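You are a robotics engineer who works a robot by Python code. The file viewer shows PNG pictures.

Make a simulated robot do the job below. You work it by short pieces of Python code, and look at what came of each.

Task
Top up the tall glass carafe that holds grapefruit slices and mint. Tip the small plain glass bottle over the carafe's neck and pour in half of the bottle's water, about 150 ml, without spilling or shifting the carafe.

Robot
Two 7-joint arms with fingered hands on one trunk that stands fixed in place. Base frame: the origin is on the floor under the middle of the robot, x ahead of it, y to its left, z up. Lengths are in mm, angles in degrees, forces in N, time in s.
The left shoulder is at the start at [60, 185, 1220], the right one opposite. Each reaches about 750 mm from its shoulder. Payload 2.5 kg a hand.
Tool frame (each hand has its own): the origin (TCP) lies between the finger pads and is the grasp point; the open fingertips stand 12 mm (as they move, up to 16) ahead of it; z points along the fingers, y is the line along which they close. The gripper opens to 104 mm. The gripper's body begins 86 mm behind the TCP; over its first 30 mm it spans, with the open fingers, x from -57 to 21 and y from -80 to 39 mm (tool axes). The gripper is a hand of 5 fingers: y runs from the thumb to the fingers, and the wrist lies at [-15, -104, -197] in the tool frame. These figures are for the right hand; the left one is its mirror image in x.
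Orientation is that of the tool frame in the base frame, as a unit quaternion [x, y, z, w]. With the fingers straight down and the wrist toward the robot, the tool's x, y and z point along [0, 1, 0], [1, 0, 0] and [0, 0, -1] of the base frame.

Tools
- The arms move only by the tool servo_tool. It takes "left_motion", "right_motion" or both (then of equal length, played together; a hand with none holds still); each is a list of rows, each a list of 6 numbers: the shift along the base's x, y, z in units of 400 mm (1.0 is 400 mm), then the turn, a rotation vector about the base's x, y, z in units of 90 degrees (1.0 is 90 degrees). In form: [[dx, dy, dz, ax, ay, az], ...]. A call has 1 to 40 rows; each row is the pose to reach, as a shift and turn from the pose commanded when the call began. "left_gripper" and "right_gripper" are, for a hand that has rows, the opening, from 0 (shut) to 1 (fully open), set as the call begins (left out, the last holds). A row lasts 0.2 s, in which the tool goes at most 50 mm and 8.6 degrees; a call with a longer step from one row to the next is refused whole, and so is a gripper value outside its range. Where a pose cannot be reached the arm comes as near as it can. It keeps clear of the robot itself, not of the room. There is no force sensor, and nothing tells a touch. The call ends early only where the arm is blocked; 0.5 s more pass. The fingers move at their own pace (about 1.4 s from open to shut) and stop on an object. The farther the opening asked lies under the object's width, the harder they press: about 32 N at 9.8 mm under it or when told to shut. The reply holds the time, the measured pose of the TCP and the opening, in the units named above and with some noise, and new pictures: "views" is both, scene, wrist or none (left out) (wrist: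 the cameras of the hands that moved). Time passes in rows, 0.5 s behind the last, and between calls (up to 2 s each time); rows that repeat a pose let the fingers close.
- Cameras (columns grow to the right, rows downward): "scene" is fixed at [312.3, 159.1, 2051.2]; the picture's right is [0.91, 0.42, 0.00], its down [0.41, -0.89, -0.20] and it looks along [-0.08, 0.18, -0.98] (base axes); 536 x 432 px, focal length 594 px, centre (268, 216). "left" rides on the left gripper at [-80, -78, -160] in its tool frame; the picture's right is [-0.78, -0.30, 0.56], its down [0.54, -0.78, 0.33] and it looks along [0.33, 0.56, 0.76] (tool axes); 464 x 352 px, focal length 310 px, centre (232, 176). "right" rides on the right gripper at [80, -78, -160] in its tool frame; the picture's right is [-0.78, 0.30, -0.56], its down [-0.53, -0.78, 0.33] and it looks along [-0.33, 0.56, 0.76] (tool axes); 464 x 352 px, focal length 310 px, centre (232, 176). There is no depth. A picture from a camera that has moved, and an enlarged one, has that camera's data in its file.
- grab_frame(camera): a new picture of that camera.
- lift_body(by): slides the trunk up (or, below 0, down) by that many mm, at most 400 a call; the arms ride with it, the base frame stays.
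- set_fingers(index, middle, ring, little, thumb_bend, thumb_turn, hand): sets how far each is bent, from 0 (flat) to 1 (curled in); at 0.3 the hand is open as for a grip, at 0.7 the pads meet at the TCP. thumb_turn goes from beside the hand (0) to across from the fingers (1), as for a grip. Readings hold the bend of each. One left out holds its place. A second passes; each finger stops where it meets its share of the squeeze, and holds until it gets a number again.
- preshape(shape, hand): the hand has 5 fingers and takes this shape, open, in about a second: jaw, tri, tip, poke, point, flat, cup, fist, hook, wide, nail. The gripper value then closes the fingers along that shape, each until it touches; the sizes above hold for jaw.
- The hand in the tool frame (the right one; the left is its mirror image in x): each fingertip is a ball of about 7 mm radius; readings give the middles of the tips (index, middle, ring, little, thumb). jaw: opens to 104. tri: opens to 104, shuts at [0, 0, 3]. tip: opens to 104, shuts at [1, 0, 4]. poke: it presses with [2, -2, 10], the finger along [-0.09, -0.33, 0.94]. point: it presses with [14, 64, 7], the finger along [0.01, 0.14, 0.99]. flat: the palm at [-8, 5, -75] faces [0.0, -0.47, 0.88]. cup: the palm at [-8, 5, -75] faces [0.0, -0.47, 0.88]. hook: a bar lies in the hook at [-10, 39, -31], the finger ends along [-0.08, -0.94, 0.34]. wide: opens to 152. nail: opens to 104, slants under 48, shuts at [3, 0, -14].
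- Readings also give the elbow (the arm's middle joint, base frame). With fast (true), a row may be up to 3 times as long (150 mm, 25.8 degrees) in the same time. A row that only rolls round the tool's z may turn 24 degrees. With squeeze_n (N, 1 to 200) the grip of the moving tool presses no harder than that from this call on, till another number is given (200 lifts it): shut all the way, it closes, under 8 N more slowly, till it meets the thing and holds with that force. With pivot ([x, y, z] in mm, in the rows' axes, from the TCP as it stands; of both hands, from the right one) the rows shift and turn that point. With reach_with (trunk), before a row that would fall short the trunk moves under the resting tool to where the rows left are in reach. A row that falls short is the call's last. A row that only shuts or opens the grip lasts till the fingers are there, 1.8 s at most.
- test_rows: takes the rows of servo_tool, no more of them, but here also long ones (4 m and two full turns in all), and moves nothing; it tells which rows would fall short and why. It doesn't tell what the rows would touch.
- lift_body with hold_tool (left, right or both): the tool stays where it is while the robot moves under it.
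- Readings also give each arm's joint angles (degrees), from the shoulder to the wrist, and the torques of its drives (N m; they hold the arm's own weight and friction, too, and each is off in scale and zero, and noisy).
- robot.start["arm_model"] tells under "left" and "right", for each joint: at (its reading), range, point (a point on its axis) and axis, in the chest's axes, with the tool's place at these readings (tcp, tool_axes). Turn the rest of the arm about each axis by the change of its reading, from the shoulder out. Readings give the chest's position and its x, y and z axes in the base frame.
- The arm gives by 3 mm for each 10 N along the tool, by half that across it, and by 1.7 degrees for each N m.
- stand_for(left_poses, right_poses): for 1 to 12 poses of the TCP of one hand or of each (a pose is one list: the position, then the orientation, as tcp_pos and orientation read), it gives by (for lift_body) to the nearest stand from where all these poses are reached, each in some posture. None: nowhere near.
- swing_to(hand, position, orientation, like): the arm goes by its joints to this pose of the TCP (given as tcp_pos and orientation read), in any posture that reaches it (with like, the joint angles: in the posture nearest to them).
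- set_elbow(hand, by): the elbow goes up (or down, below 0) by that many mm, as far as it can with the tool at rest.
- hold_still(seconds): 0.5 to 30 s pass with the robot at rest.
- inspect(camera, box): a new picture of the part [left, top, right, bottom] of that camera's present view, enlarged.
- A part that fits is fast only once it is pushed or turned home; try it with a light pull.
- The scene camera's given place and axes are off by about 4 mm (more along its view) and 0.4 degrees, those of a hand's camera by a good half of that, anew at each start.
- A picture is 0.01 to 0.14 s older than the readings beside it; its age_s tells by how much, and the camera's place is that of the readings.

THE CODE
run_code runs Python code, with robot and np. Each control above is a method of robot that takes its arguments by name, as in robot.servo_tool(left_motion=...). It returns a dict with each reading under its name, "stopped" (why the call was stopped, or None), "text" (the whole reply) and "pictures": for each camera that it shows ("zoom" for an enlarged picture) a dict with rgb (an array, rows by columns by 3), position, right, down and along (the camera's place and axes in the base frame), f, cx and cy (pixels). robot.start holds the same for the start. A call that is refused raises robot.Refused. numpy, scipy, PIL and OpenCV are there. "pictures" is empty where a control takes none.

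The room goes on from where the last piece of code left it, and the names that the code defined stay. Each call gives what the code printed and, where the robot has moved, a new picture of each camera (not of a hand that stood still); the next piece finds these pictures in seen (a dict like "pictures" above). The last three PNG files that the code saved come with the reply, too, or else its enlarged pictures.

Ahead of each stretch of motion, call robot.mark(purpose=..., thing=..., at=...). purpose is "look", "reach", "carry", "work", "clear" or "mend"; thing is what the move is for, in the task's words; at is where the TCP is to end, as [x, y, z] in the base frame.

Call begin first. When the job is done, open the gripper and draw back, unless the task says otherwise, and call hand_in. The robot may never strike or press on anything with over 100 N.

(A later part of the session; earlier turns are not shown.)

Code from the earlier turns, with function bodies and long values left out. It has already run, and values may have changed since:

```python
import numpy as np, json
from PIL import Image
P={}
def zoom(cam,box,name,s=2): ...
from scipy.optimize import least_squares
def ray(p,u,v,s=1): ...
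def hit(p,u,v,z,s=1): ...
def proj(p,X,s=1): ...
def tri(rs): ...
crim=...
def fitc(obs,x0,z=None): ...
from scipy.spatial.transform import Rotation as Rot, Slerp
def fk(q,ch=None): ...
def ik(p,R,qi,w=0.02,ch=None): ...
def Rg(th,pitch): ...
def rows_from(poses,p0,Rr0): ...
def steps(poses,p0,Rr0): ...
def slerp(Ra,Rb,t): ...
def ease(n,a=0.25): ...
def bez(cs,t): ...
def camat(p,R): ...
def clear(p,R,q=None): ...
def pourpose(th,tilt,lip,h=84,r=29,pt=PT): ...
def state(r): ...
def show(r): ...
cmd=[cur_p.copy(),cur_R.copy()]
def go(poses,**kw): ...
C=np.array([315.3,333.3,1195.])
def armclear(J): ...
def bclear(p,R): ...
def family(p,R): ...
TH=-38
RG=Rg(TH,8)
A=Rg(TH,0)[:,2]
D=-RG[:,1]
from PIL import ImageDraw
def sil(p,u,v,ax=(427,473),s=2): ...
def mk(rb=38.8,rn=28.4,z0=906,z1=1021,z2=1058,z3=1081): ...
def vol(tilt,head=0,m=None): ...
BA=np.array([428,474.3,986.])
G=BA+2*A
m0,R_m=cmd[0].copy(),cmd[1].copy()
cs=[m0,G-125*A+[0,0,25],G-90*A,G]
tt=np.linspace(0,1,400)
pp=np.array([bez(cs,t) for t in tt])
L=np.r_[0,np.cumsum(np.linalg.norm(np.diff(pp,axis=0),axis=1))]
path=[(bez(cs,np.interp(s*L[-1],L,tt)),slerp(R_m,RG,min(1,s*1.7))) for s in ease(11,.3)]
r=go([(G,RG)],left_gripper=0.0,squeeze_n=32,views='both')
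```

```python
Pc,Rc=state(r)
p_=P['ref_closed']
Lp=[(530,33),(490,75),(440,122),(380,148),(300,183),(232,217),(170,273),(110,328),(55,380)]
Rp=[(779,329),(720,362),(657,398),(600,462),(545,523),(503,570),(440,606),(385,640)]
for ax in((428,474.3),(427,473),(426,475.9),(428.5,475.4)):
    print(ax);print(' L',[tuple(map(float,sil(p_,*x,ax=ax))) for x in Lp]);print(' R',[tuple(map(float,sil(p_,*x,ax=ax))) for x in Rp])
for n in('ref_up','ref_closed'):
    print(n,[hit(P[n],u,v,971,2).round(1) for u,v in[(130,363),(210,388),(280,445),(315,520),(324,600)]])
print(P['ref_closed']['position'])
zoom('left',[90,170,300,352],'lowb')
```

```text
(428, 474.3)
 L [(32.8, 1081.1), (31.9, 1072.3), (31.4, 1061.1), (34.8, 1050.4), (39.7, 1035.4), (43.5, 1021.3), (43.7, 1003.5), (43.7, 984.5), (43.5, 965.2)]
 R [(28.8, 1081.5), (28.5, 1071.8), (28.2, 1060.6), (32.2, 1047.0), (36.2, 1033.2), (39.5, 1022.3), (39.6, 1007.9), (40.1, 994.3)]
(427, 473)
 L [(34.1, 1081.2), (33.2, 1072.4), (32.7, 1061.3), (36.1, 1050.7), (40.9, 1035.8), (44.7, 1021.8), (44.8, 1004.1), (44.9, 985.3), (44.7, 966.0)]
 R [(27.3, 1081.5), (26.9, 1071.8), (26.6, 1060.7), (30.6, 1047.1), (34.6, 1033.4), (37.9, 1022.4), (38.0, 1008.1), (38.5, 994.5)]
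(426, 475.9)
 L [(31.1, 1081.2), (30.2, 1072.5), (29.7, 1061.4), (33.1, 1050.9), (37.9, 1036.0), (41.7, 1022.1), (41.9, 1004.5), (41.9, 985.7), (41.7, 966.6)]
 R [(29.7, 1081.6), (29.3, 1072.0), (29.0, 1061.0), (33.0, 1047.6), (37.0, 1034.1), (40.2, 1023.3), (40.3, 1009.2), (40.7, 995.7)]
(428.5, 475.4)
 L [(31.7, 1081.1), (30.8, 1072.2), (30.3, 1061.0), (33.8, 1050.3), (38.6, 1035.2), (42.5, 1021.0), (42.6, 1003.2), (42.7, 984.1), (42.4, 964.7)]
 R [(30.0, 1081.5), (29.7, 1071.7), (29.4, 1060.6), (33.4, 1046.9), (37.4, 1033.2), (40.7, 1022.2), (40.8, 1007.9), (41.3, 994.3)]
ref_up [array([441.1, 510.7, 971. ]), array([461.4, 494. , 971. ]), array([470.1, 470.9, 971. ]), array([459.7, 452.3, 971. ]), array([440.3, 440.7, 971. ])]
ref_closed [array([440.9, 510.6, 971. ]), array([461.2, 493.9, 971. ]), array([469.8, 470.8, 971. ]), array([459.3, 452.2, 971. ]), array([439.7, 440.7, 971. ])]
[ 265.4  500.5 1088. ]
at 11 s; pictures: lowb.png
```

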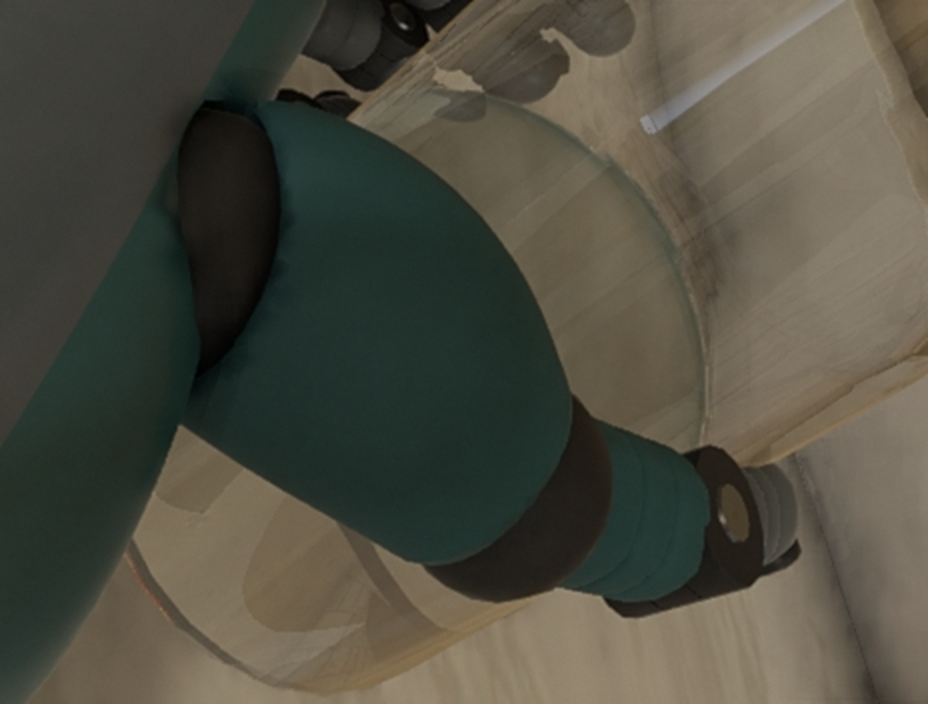

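```python
AX=np.array([427,475.2,0.])
RIMt=Rc.T@(AX+[0,0,1081]-Pc);UPt=Rc.T@np.array([0,0,1.])
print('rim in tool',RIMt.round(1),UPt.round(3))
N=np.cross([0,0,1.],D)
def ppose(tilt,back,up,side=0):
    Rt=Rot.from_rotvec(N*np.radians(tilt)).as_matrix();R=Rt@RG
    lip=C-D*back+[0,0,up]+N*side
    return lip-R@RIMt-Rt@(29.5*D),R
def bpts(p,R):
    up=R@UPt;rim=p+R@RIMt;e1=np.cross(up,N);e1/=np.linalg.norm(e1);e2=np.cross(up,e1)
    out=[]
    for s in np.arange(0,182,3):
        rr=np.interp(s,[0,21,59,181],[31,30.5,41.5,41.5])
        an=np.linspace(0,2*np.pi,36,endpoint=False)
        out.append(rim-up*s+rr*(np.outer(np.cos(an),e1)+np.outer(np.sin(an),e2)))
    return np.vstack(out)
HP2=np.array([[0,-58,8],[0,-66,-25],[0,-68,-60],[-15,-68,-60],[-24,-80,-100],[-80,-78,-140],[-95,-95,-140],[15,-104,-150]],float)
def cclear(X):
    rr=np.interp(X[:,2],[1080,1140],[55,45.5])
    return np.hypot(np.maximum(np.linalg.norm(X[:,:2]-C[:2],axis=1)-rr,0),np.maximum(X[:,2]-C[2],0)).min()
def chk(p,R): return round(cclear(bpts(p,R))),round(cclear(p+HP2@R.T))
pE,RE=ppose(62,14,38)
def carry(s):
    p=bez([G,G+[0,0,130],G+[0,0,235],pE],s);tl=62*np.clip((s-.3)/.7,0,1)**1.35
    return p,Rot.from_rotvec(N*np.radians(tl)).as_matrix()@RG,tl
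q=np.array(r['left_joint angles'])
for s in np.linspace(0,1,16):
    p,R,tl=carry(s);q,e=ik(p,R,q);J=fk(q)[2];print(round(s,2),p.round(),round(tl),chk(p,R),round(armclear(J)),q.round())
S1=0.3
robot.mark(purpose='carry',thing='small plain glass bottle',at=pE.round().tolist())
r=go([carry(s)[:2] for s in S1*ease(7,.35)],views='both')
print(r['left_fingertips'])
zoom('left',[180,70,430,310],'lift1')
```

```text
rim in tool [-93.    0.6 -16.7] [-0.99   0.004 -0.14 ]
0.0 [430. 473. 986.] 0 (84, 61) 103 [-22.  40.  35.  82. 128. -33.  -1.]
0.07 [ 430.  473. 1012.] 0 (84, 61) 104 [-26.  43.  37.  87. 127. -30.   4.]
0.13 [ 429.  473. 1036.] 0 (84, 61) 104 [-30.  46.  39.  91. 127. -27.  10.]
0.2 [ 429.  473. 1060.] 0 (83, 61) 104 [-34.  49.  42.  94. 127. -25.  15.]
0.27 [ 429.  472. 1083.] 0 (83, 61) 103 [-39.  52.  45.  97. 127. -23.  20.]
0.33 [ 428.  471. 1104.] 1 (82, 63) 103 [-42.  54.  49.  99. 126. -22.  23.]
0.4 [ 427.  470. 1124.] 4 (83, 64) 102 [-43.  54.  52. 101. 125. -21.  23.]
0.47 [ 425.  468. 1143.] 9 (82, 64) 101 [-42.  53.  54. 102. 124. -21.  21.]
0.53 [ 423.  465. 1159.] 14 (76, 62) 100 [-40.  52.  55. 103. 123. -22.  17.]
0.6 [ 420.  461. 1174.] 20 (69, 59) 99 [-36.  50.  55. 104. 123. -23.  12.]
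0.67 [ 417.  457. 1187.] 26 (62, 56) 99 [-32.  48.  55. 105. 123. -25.   6.]
0.73 [ 413.  452. 1197.] 32 (55, 52) 98 [-27.  45.  55. 106. 123. -27.  -1.]
0.8 [ 407.  445. 1206.] 39 (46, 49) 98 [-22.  42.  55. 106. 124. -31. -10.]
0.87 [ 401.  438. 1211.] 47 (36, 44) 97 [-17.  38.  56. 106. 125. -35. -18.]
0.93 [ 394.  429. 1214.] 54 (24, 39) 97 [-13.  35.  56. 106. 126. -40. -27.]
1.0 [ 386.  419. 1214.] 62 (10, 34) 95 [ -9.  31.  57. 106. 128. -46. -36.]
{'stopped': None, 'time_s': 12.5, 'left_tcp_pos': [429.0, 470.8, 1093.7], 'left_orientation': [0.244, 0.714, -0.212, 0.621], 'left_opening': 69.3, 'left_joint angles': [-42.2, 53.0, 48.3, 99.6, 124.8, -21.2, 23.7], 'left_joint torques': [4.6, 8.06, 6.66, 3.39, 0.87, 0.99, 0.07], 'left_elbow': [-29.9, 410.3, 1100.6], 'chest position': [2.9, 3.0, 1219.7], 'right_tcp_pos': [323.4, 22.3, 1432.9]}
err [ 0.6 -0.8 -0.2] [-0.   -0.03  0.28]
[[-5.8, 41.5, 3.6], [11.9, 44.7, 4.1], [28.2, 44.7, 0.3], [42.5, 41.9, -12.3], [0.4, -44.3, 3.1]]
at 13 s; pictures: scene, left, lift1.png
```

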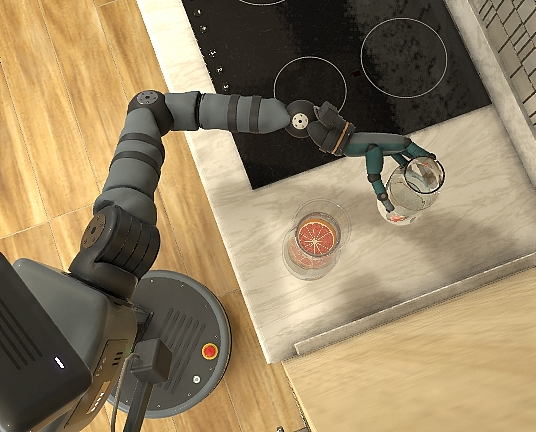

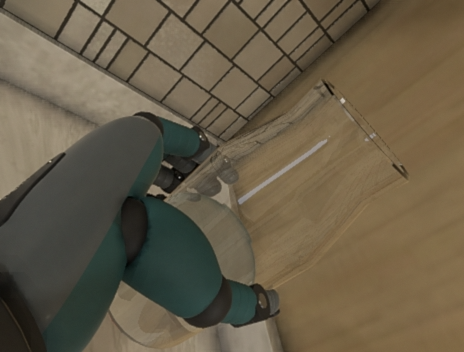

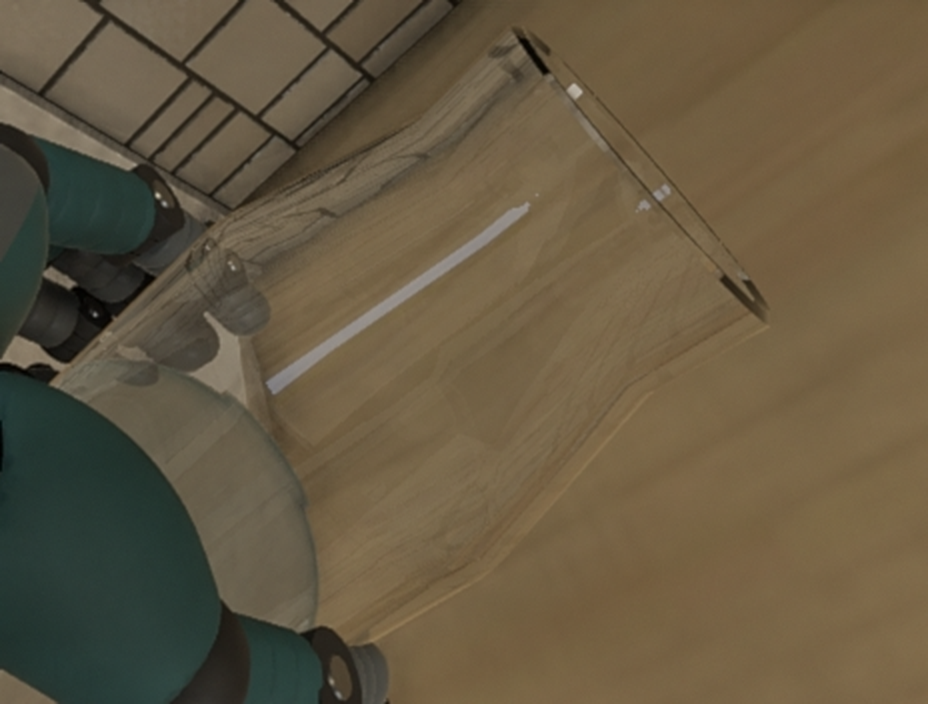

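```python
g=robot.grab_frame(camera='left');show(g);print(g.get('left_fingertips'),g.get('left_bend'))
zoom('left',[180,70,430,310],'lift2');zoom('left',[90,170,300,352],'lowb2');zoom('scene',[360,135,460,235],'sb5')
```

```text
{'stopped': None}
None None
at 13 s; pictures: lift2.png, lowb2.png, sb5.png
```

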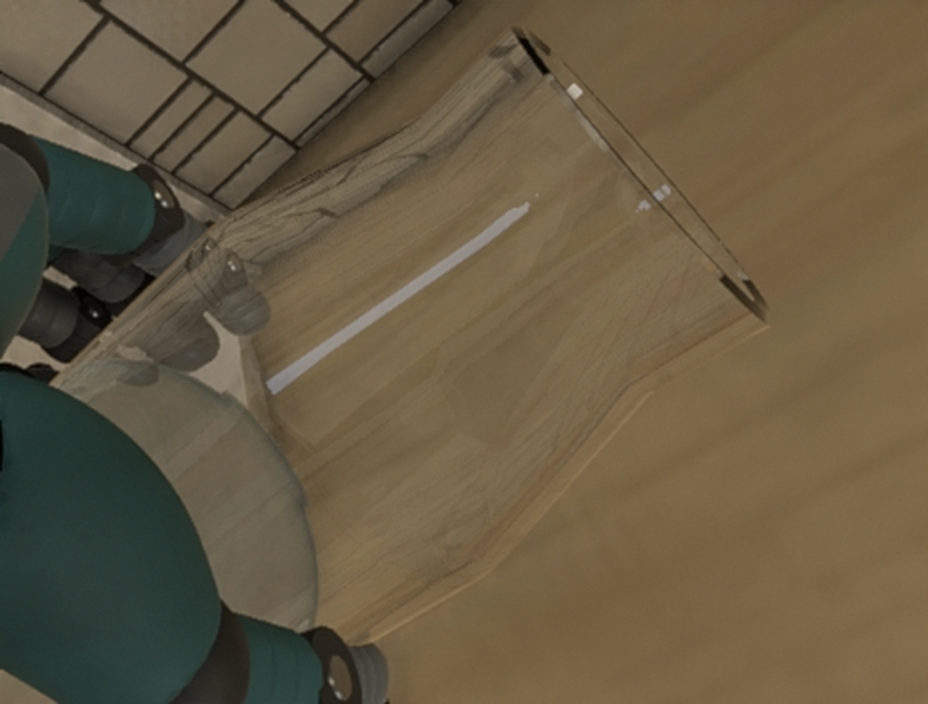

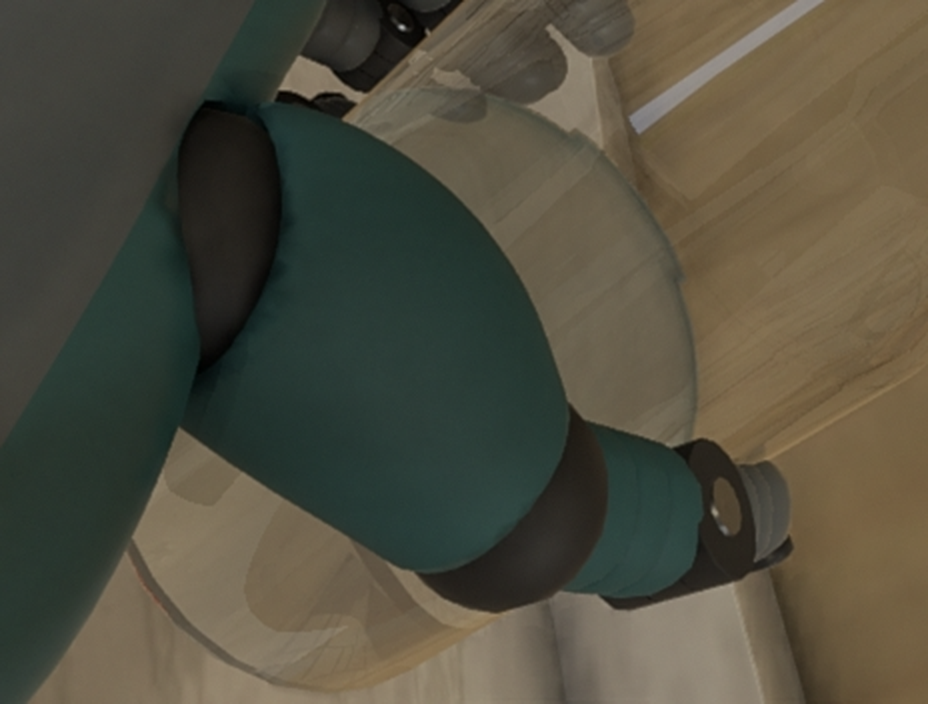

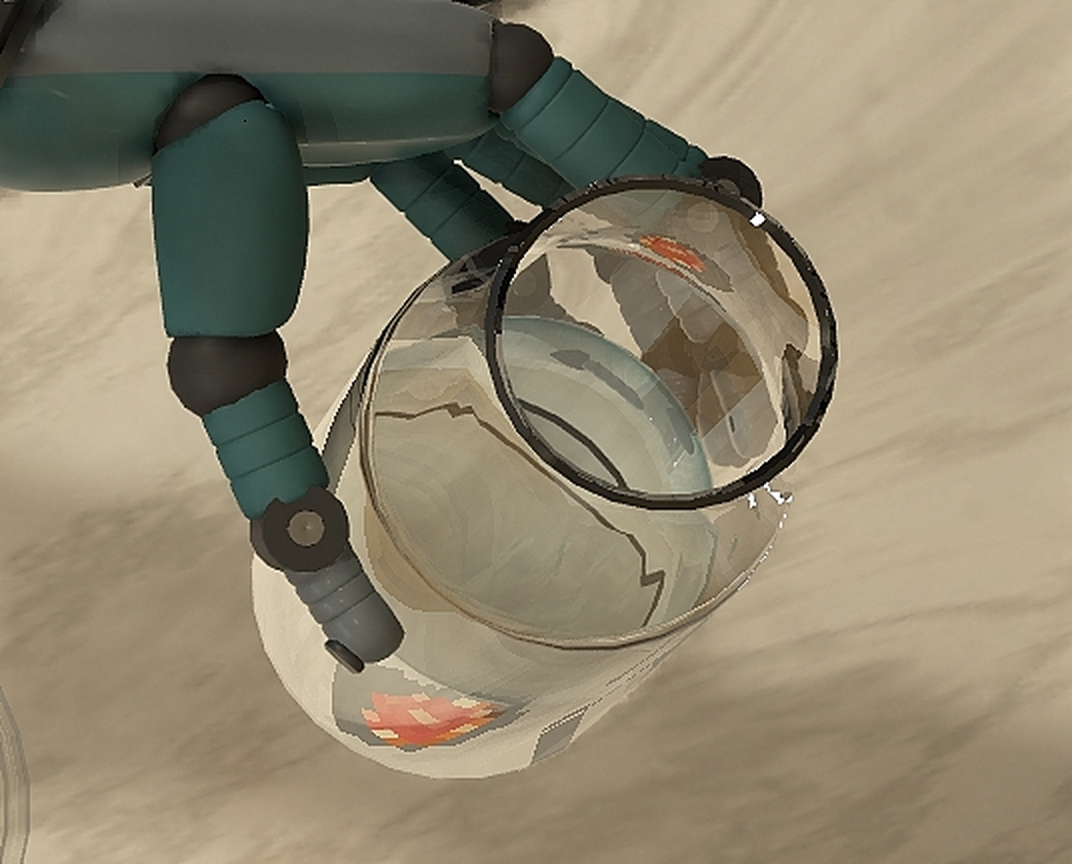

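```python
pE,RE=ppose(62,16,45)
pS=cmd[0].copy()
def carry2(s):
    p=bez([pS,pS+[0,0,80],pE+[0,0,5]-D*25,pE],s);tl=62*s**1.35
    return p,Rot.from_rotvec(N*np.radians(tl)).as_matrix()@RG,tl
path=[carry2(s) for s in ease(18,.35)]
print([(round(t),chk(p,R)) for p,R,t in path])
robot.mark(purpose='carry',thing='small plain glass bottle',at=pE.round().tolist())
r=go([x[:2] for x in path],views='both')
print(r['left_fingertips'])
zoom('left',[180,70,430,310],'t62');zoom('left',[290,130,464,352],'t62c');zoom('scene',[280,150,420,270],'s62')
```

```text
[(0, (82, 63)), (1, (82, 63)), (2, (83, 64)), (4, (83, 64)), (6, (84, 64)), (10, (80, 63)), (14, (73, 59)), (19, (66, 55)), (24, (58, 50)), (30, (52, 46)), (36, (45, 43)), (42, (39, 40)), (47, (33, 38)), (52, (28, 37)), (56, (24, 36)), (59, (21, 36)), (60, (19, 36)), (62, (16, 35))]
{'stopped': None, 'time_s': 16.6, 'left_tcp_pos': [387.9, 420.1, 1221.9], 'left_orientation': [0.53, 0.502, 0.182, 0.659], 'left_opening': 69.2, 'left_joint angles': [-8.6, 31.6, 57.8, 107.4, 126.2, -45.3, -33.6], 'left_joint torques': [4.26, 9.33, 2.99, 4.99, 1.32, 0.96, 0.06], 'left_elbow': [38.7, 340.3, 998.5], 'chest position': [2.8, 3.5, 1219.7], 'right_tcp_pos': [323.5, 22.3, 1432.8]}
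err [0.3 0.  0.7] [-0.2   0.13 -0.17]
[[-5.8, 41.5, 3.6], [11.4, 42.7, 4.0], [27.9, 43.1, 0.2], [42.5, 41.9, -12.3], [0.0, -45.2, 3.5]]
at 17 s; pictures: scene, left, t62.png, t62c.png, s62.png
```

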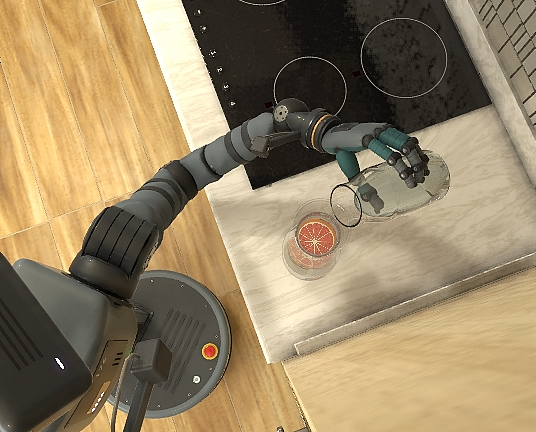

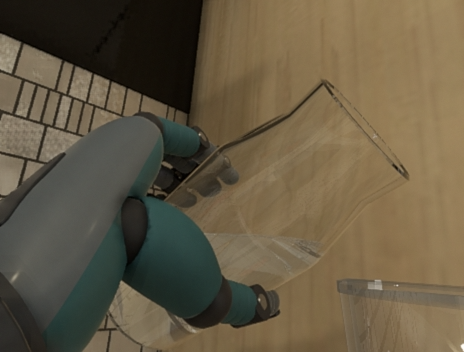

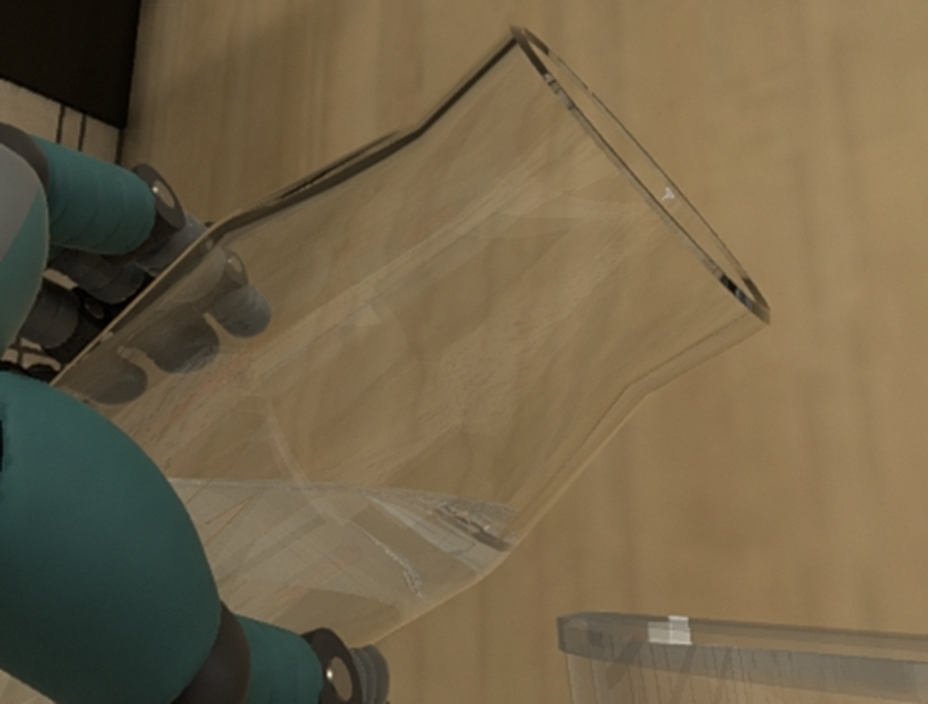

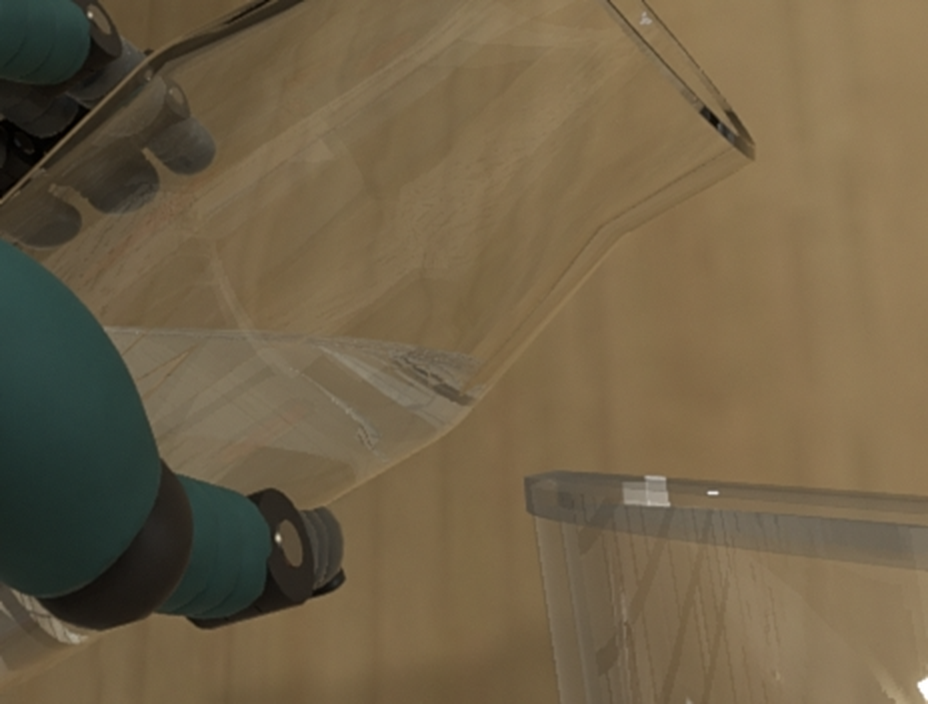

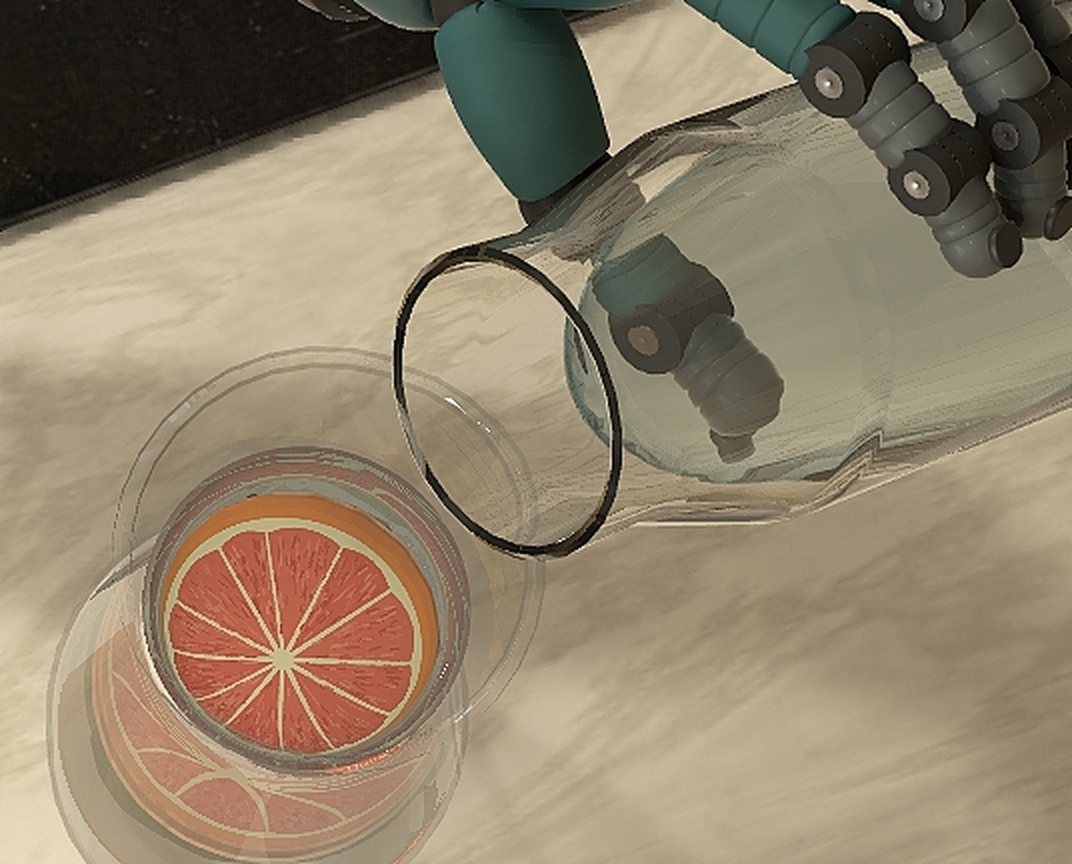

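```python
Pn,Rn=state(r)
def circ(c,n,rad,k=720):
    n=n/np.linalg.norm(n);e1=np.cross(n,[.3,.5,.1]);e1/=np.linalg.norm(e1);e2=np.cross(n,e1);an=np.linspace(0,2*np.pi,k,endpoint=False)
    return c+rad*(np.outer(np.cos(an),e1)+np.outer(np.sin(an),e2))
def overlay(name,curves,out,s=2):
    im=Image.fromarray(P[name]['rgb']);im=im.resize((im.width*s,im.height*s),Image.LANCZOS);dr=ImageDraw.Draw(im)
    for X,col in curves:
        for u,v in proj(P[name],X,s)[::6]: dr.ellipse([u-1,v-1,u+1,v+1],fill=col)
    im.save(out)
rim=Pn+Rn@RIMt;up=Rn@UPt
print('pred rim',rim.round(1),'tilt',np.degrees(np.arccos(up[2])).round(1))
sp=[(398,360),(420,280),(480,251),(560,295),(605,380),(617,460),(595,530),(545,553),(480,532),(428,475)]
def ff(x):
    n=Rot.from_rotvec(np.radians([x[3],x[4],0])).apply(up);X=circ(x[:3],n,29.5,3000);uv=proj(P['s62'],X,2)
    return np.r_[[np.linalg.norm(uv-np.array(a),axis=1).min() for a in sp],(x[2]-rim[2])*2]
o=least_squares(ff,np.r_[rim,0,0],diff_step=None,x_scale=1,method='trf',jac='3-point');print(o.x.round(1),o.fun.round(1))
print('carafe in scene at z1195',fitc({'sc':crim['sc']},[315,333,44],z=1195))
print('carafe edge by hand cam',[sil(P['t62c'],*x,ax=C[:2]) for x in[(525,478),(527,512),(535,520),(558,700)]],P['t62c']['position'])
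cv=[(circ(rim,up,29.5),'red'),(circ(C,np.array([0,0,1.]),44.4),'lime')]
overlay('t62',cv,'o1.png');overlay('s62',cv,'o2.png')
```

```text
pred rim [ 333.9  357.2 1267.1] tilt 61.5
[ 333.8  361.4 1267.2   -0.9   -1.7] [0.7 0.3 1.  0.9 1.9 0.3 2.7 1.  0.3 1.5 0.2]
carafe in scene at z1195 (array([316.2, 335.8,  44.3]), np.float64(0.32))
carafe edge by hand cam [(np.float64(44.1), np.float64(1197.7)), (np.float64(44.0), np.float64(1193.7)), (np.float64(43.1), np.float64(1192.9)), (np.float64(41.1), np.float64(1173.0))] [ 194.2  410.2 1200. ]
at 17 s; pictures: o1.png, o2.png
```

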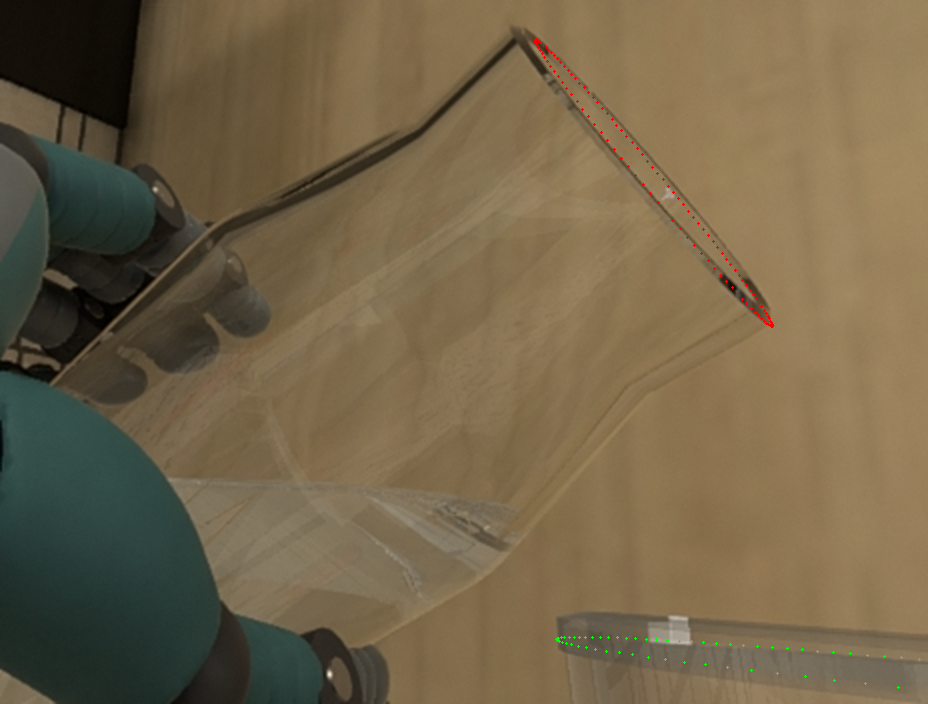

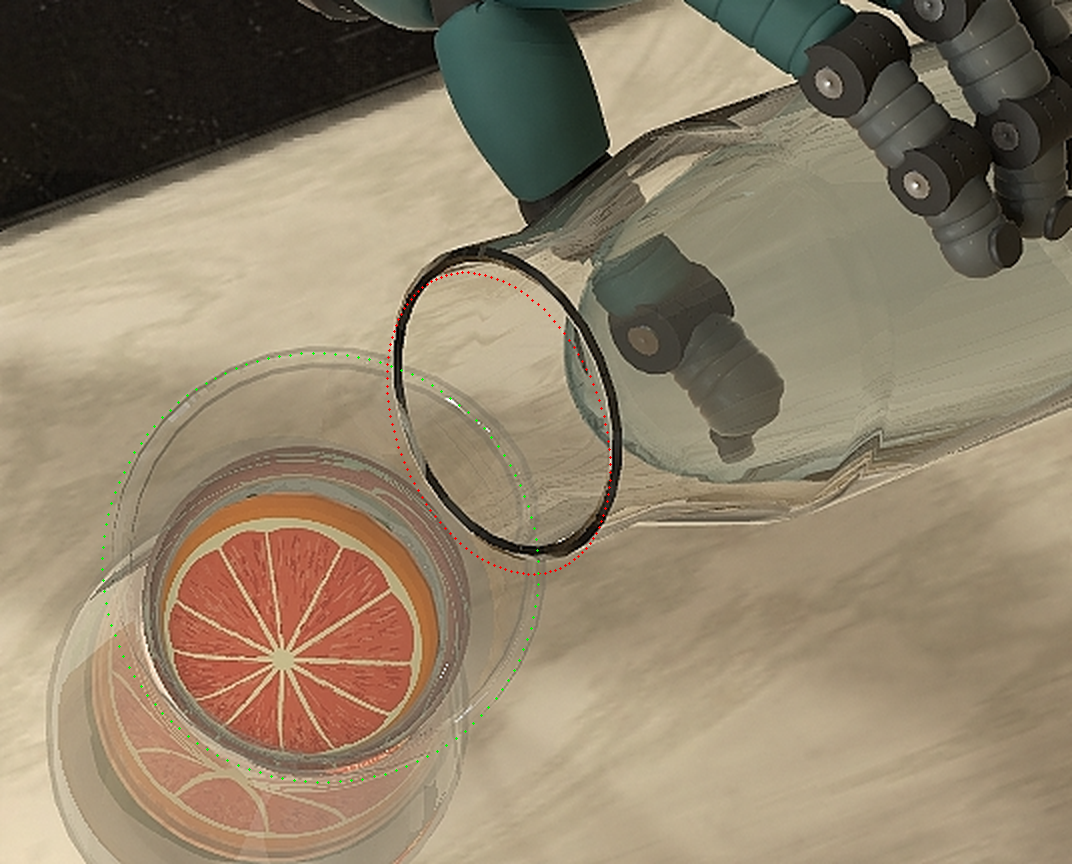

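```python
C=np.array([315.3,333.3,1198.])
from scipy.optimize import brentq
def wline(rim,up,H,rb=38.8,rn=28.4):
    e1=-(np.array([0,0,1.])-up*up[2]);e1/=np.linalg.norm(e1);e2=np.cross(up,e1);out=[]
    for s in np.arange(0,175,.25):
        rr=np.interp(s,[0,21,59,181],[rn,rn,rb,rb]);c=rim-up*s;k=(H-c[2])/(rr*e1[2])
        if abs(k)<=1:
            for sg in(1,-1): out.append(c+rr*(k*e1+sg*np.sqrt(1-k*k)*e2))
    return np.array(out[::2]+out[1::2])
tl=60.9
upb=Rot.from_rotvec(N*np.radians(-0.6)).apply(up);rimb=rim-1.5*D+[0,0,.5]
m=mk(z1=1022,z2=1060)
cv=[]
for V,col in((270,'blue'),(300,'red'),(330,'lime')):
    h=brentq(lambda h:vol(tl,h,m)-V,-60,20);H=rimb[2]-28.4*np.sin(np.radians(tl))+h;print(V,h,H)
    cv.append((wline(rimb,upb,H),col))
overlay('t62',cv,'o1.png');overlay('s62',[(X+[.9,2.5,0],c) for X,c in cv],'o2.png')
for t,b,u in((62,16,42),(66,15,36),(70,14,31),(74,13,27),(77,13,24),(80,13,22),(83,13,20),(86,13,18)):
    print(t,b,u,chk(*ppose(t,b,u)),ppose(t,b,u)[0].round())
```

```text
270 -32.62047920160774 1210.171286015747
300 -29.38118573340158 1213.4105794839534
330 -26.176120547967876 1216.615644669387
62 16 42 (14, 35) [ 388.  420. 1221.]
66 15 36 (13, 38) [ 388.  420. 1222.]
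70 14 31 (11, 41) [ 387.  420. 1224.]
74 13 27 (10, 43) [ 387.  419. 1227.]
77 13 24 (10, 46) [ 387.  419. 1229.]
80 13 22 (10, 48) [ 386.  419. 1232.]
83 13 20 (10, 50) [ 386.  418. 1235.]
86 13 18 (10, 52) [ 385.  417. 1238.]
at 17 s; pictures: o1.png, o2.png
```

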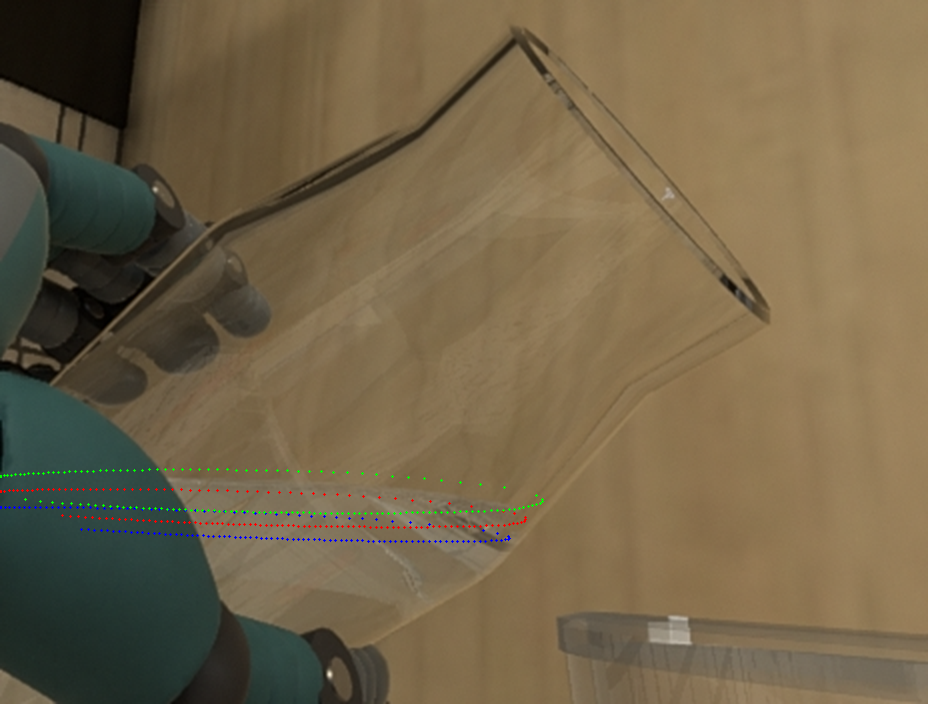

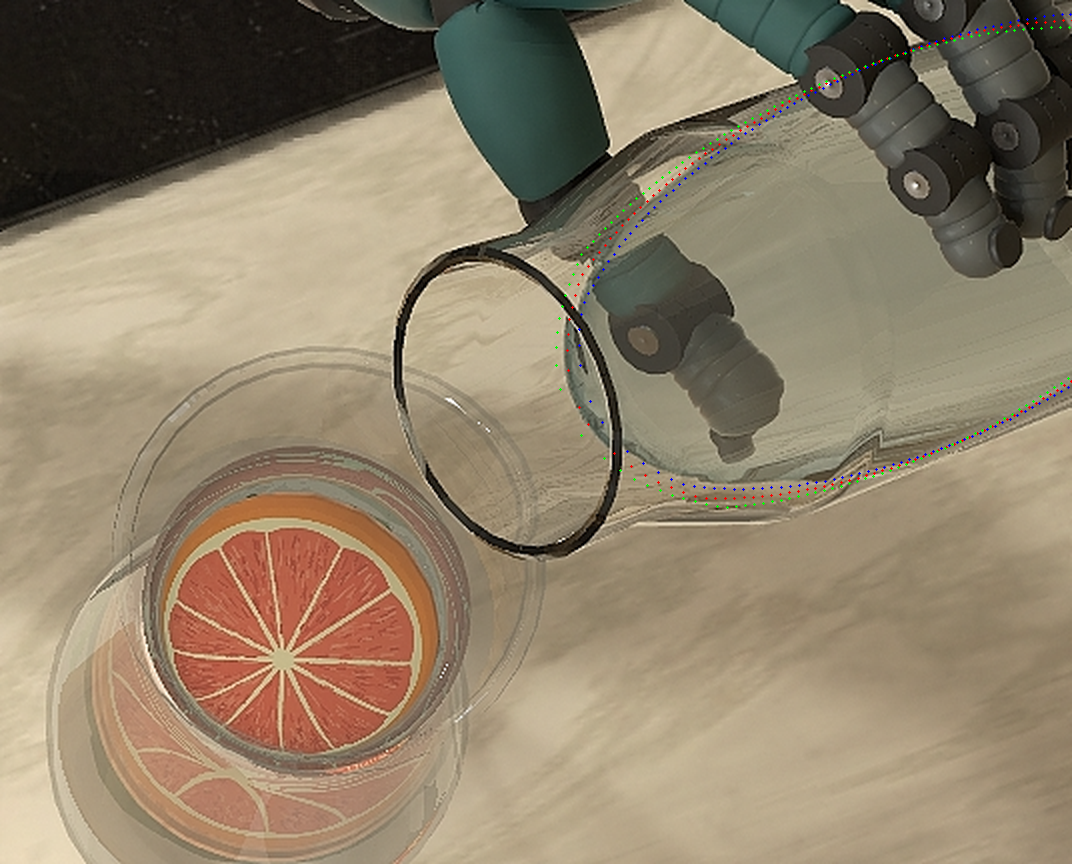

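```python
def pp(t):
    return ppose(t,np.interp(t,[62,66,70,74,86],[16,14.5,13,11.5,11.5]),np.interp(t,[62,66,70,74,77,80,83,86],[42,36.5,31.5,27.5,25,22.5,20.5,18.5]))
ts=[62.8,64.3,66.3,68.4,70.4,72.2,73.6,74.7,75.5]+list(np.linspace(76,82.5,16))+[82.5]*2
robot.mark(purpose='work',thing='pour water from the small plain glass bottle into the carafe',at=pp(85)[0].round().tolist())
r=go([pp(t) for t in ts],views='both')
Pn,Rn=state(r);print('tilt',np.degrees(np.arccos((Rn@UPt)[2])))
P['p1']=r['pictures']['left']
zoom('left',[180,70,430,310],'t82');zoom('left',[320,150,464,352],'t82c');zoom('scene',[272,190,370,288],'s82')
```

```text
{'stopped': None, 'time_s': 22.1, 'left_tcp_pos': [386.4, 416.5, 1235.8], 'left_orientation': [0.594, 0.397, 0.309, 0.628], 'left_opening': 66.1, 'left_joint angles': [2.9, 31.7, 57.8, 98.7, 131.2, -60.2, -55.5], 'left_joint torques': [5.64, 9.37, 1.91, 4.84, 1.57, 0.83, 0.03], 'left_elbow': [82.3, 339.6, 1001.9], 'chest position': [4.3, 3.0, 1220.1], 'right_tcp_pos': [323.4, 22.2, 1432.8]}
err [ 1.3 -0.4  0.7] [-0.04  0.18  0.03]
tilt 82.11021857757684
at 23 s; pictures: scene, left, t82.png, t82c.png, s82.png
```

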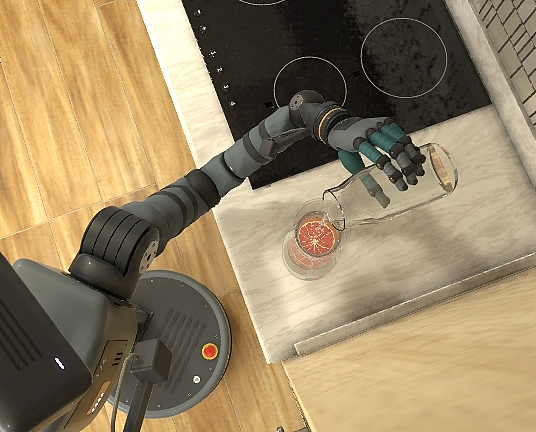

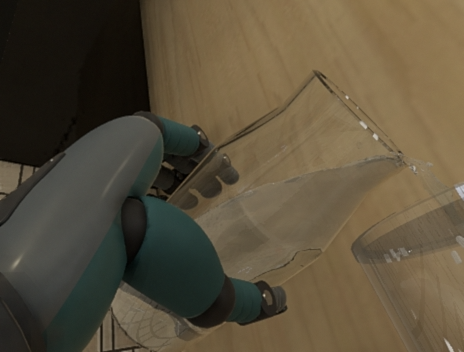

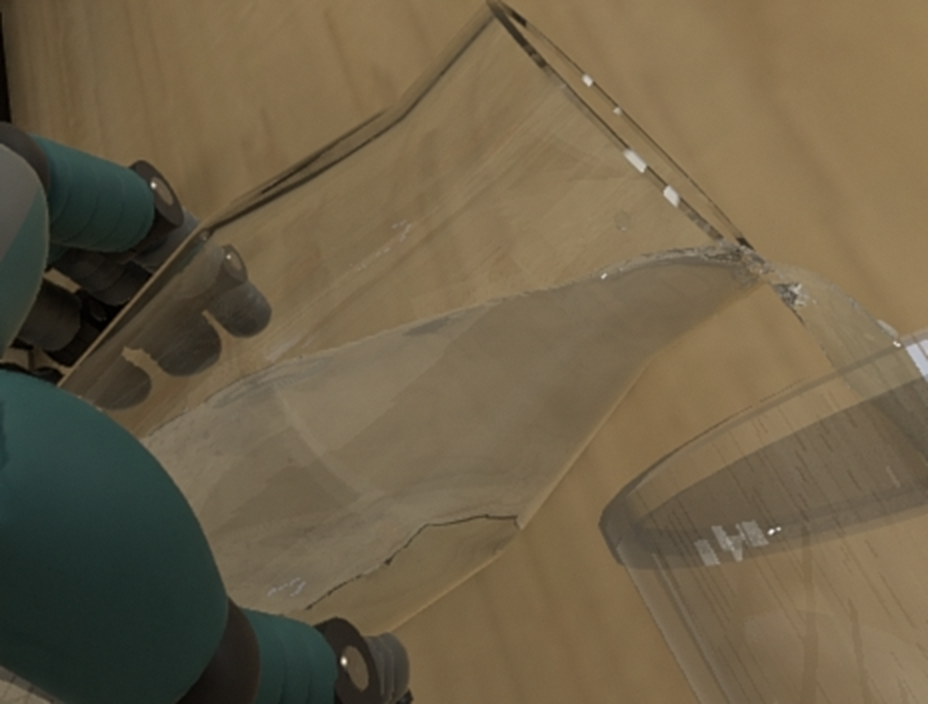

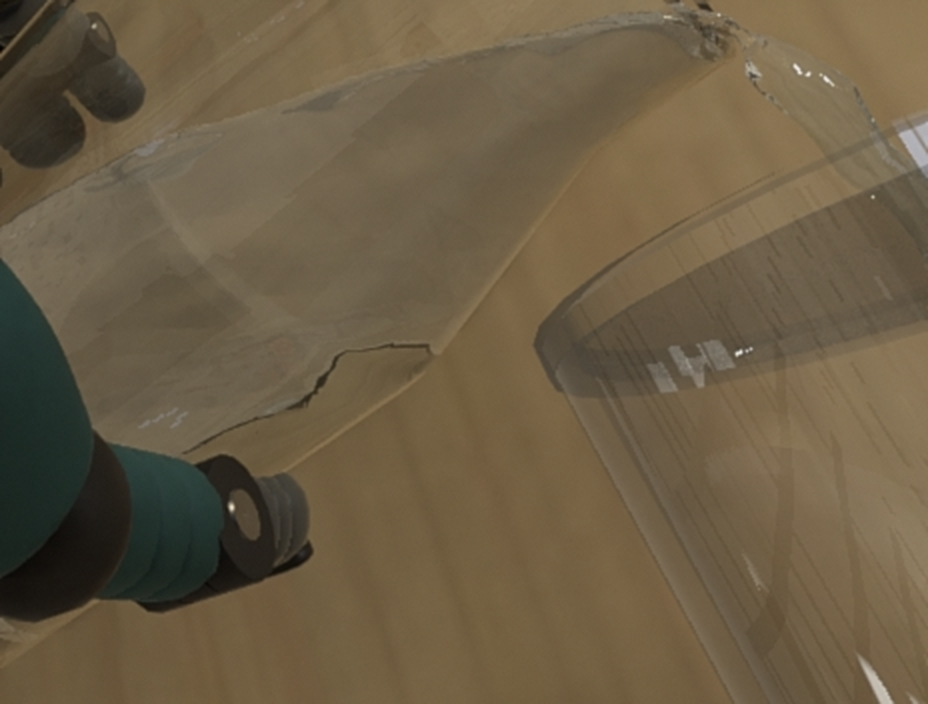

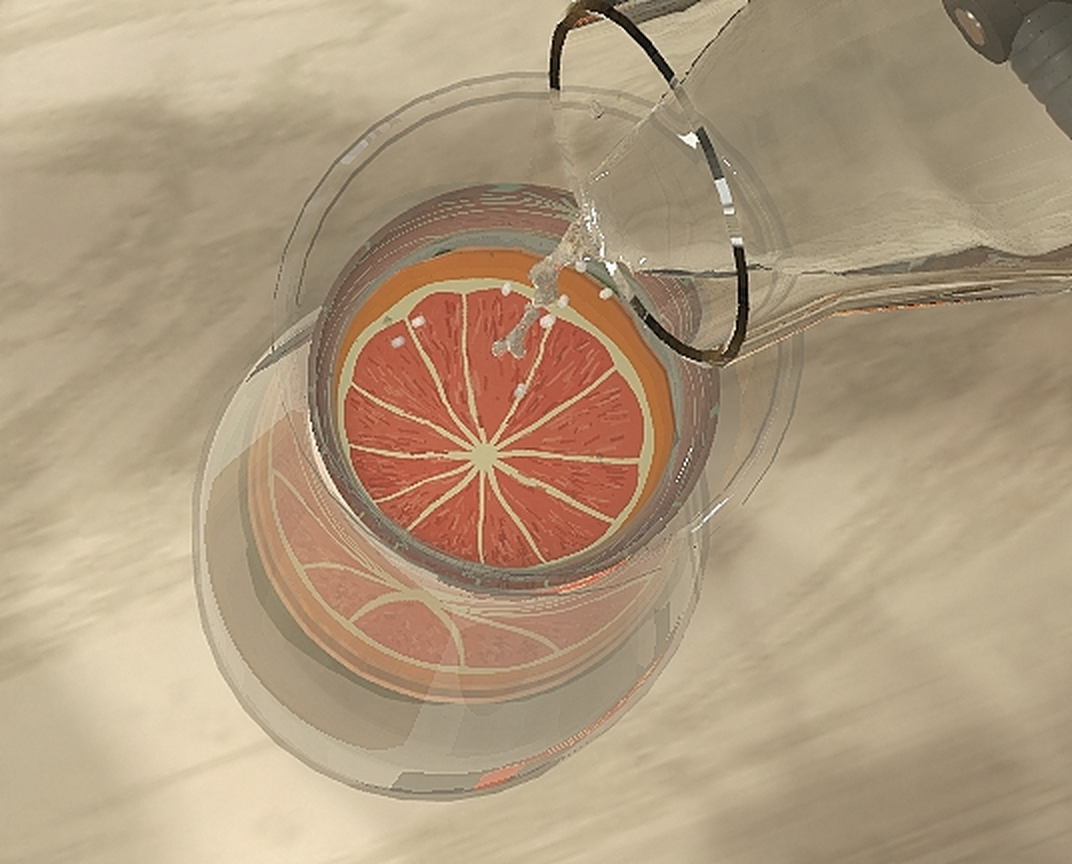

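```python
zoom('left',[100,60,464,352],'t82f');zoom('scene',[272,190,370,288],'s82b');zoom('scene',[305,110,475,245],'s82w')
print(r['left_fingertips'],r['left_bend'])
PROF=([0,21,59,181],[30.3,29.6,41,41])
def fitb(name,rimpts,silpts,x0=None,verbose=True,scene=None):
    p=P[name]
    def unpack(x):
        return rim0+x[:3],Rot.from_rotvec(np.radians(N*x[3]+np.array([0,0,1.])*x[4])).apply(up0)
    def f(x):
        c,n=unpack(x);out=[]
        X=circ(c,n,29.5,4000)
        for a in rimpts:
            o,d=ray(p,*a,2);out.append(np.linalg.norm(np.cross(X-o,d),axis=1).min())
        for a in silpts:
            o,d=ray(p,*a,2);w=np.cross(d,n);dist=abs((o-c)@w)/np.linalg.norm(w)
            t=np.linalg.lstsq(np.c_[d,n],c-o,rcond=None)[0];out.append(dist-np.interp(t[1],*PROF))
        if scene:
            for a in scene[1]:
                o,d=ray(P[scene[0]],*a,2);out.append(np.linalg.norm(np.cross(X+[.9,2.5,0]-o,d),axis=1).min())
        return np.r_[out,x[:3]*.03,x[4]*.05]
    o=least_squares(f,np.zeros(5)+.1,diff_step=None,jac='3-point');c,n=unpack(o.x)
    if verbose: print(o.x.round(1),'res',np.abs(o.fun).max().round(1),'tilt',np.degrees(np.arccos(n[2])).round(2),'rim',c.round(1))
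    return c,n
rim0,up0=Pn+Rn@RIMt,Rn@UPt
c82,n82=fitb('t82',[(492,5),(540,62),(590,112),(636,160),(672,197),(720,236),(588,79),(617,111),(680,172),(745,243)],
  [(440,52),(385,108),(300,160),(170,252),(110,321),(62,378),(705,322),(648,358),(580,448),(470,577),(400,626)],scene=('s82',[(556,60),(570,12),(640,40),(692,138),(724,195),(742,290),(730,350),(680,345)]))
cw={'s82':[(525,183),(720,385),(309,385),(510,592),(375,240),(345,500)]}
```

```text
[[-5.8, 41.5, 3.6], [11.2, 42.0, 4.2], [28.0, 42.1, 0.2], [41.3, 40.0, -12.4], [-4.4, -44.9, 3.4]] [0.43, 0.43, 0.44, 0.46, 0.49, 0.97]
[-6.   3.1  7.1 -3.5 -3.3] res 1.5 tilt 78.65 rim [ 320.1  348.1 1256.1]
at 27 s; pictures: t82f.png, s82b.png, s82w.png
```

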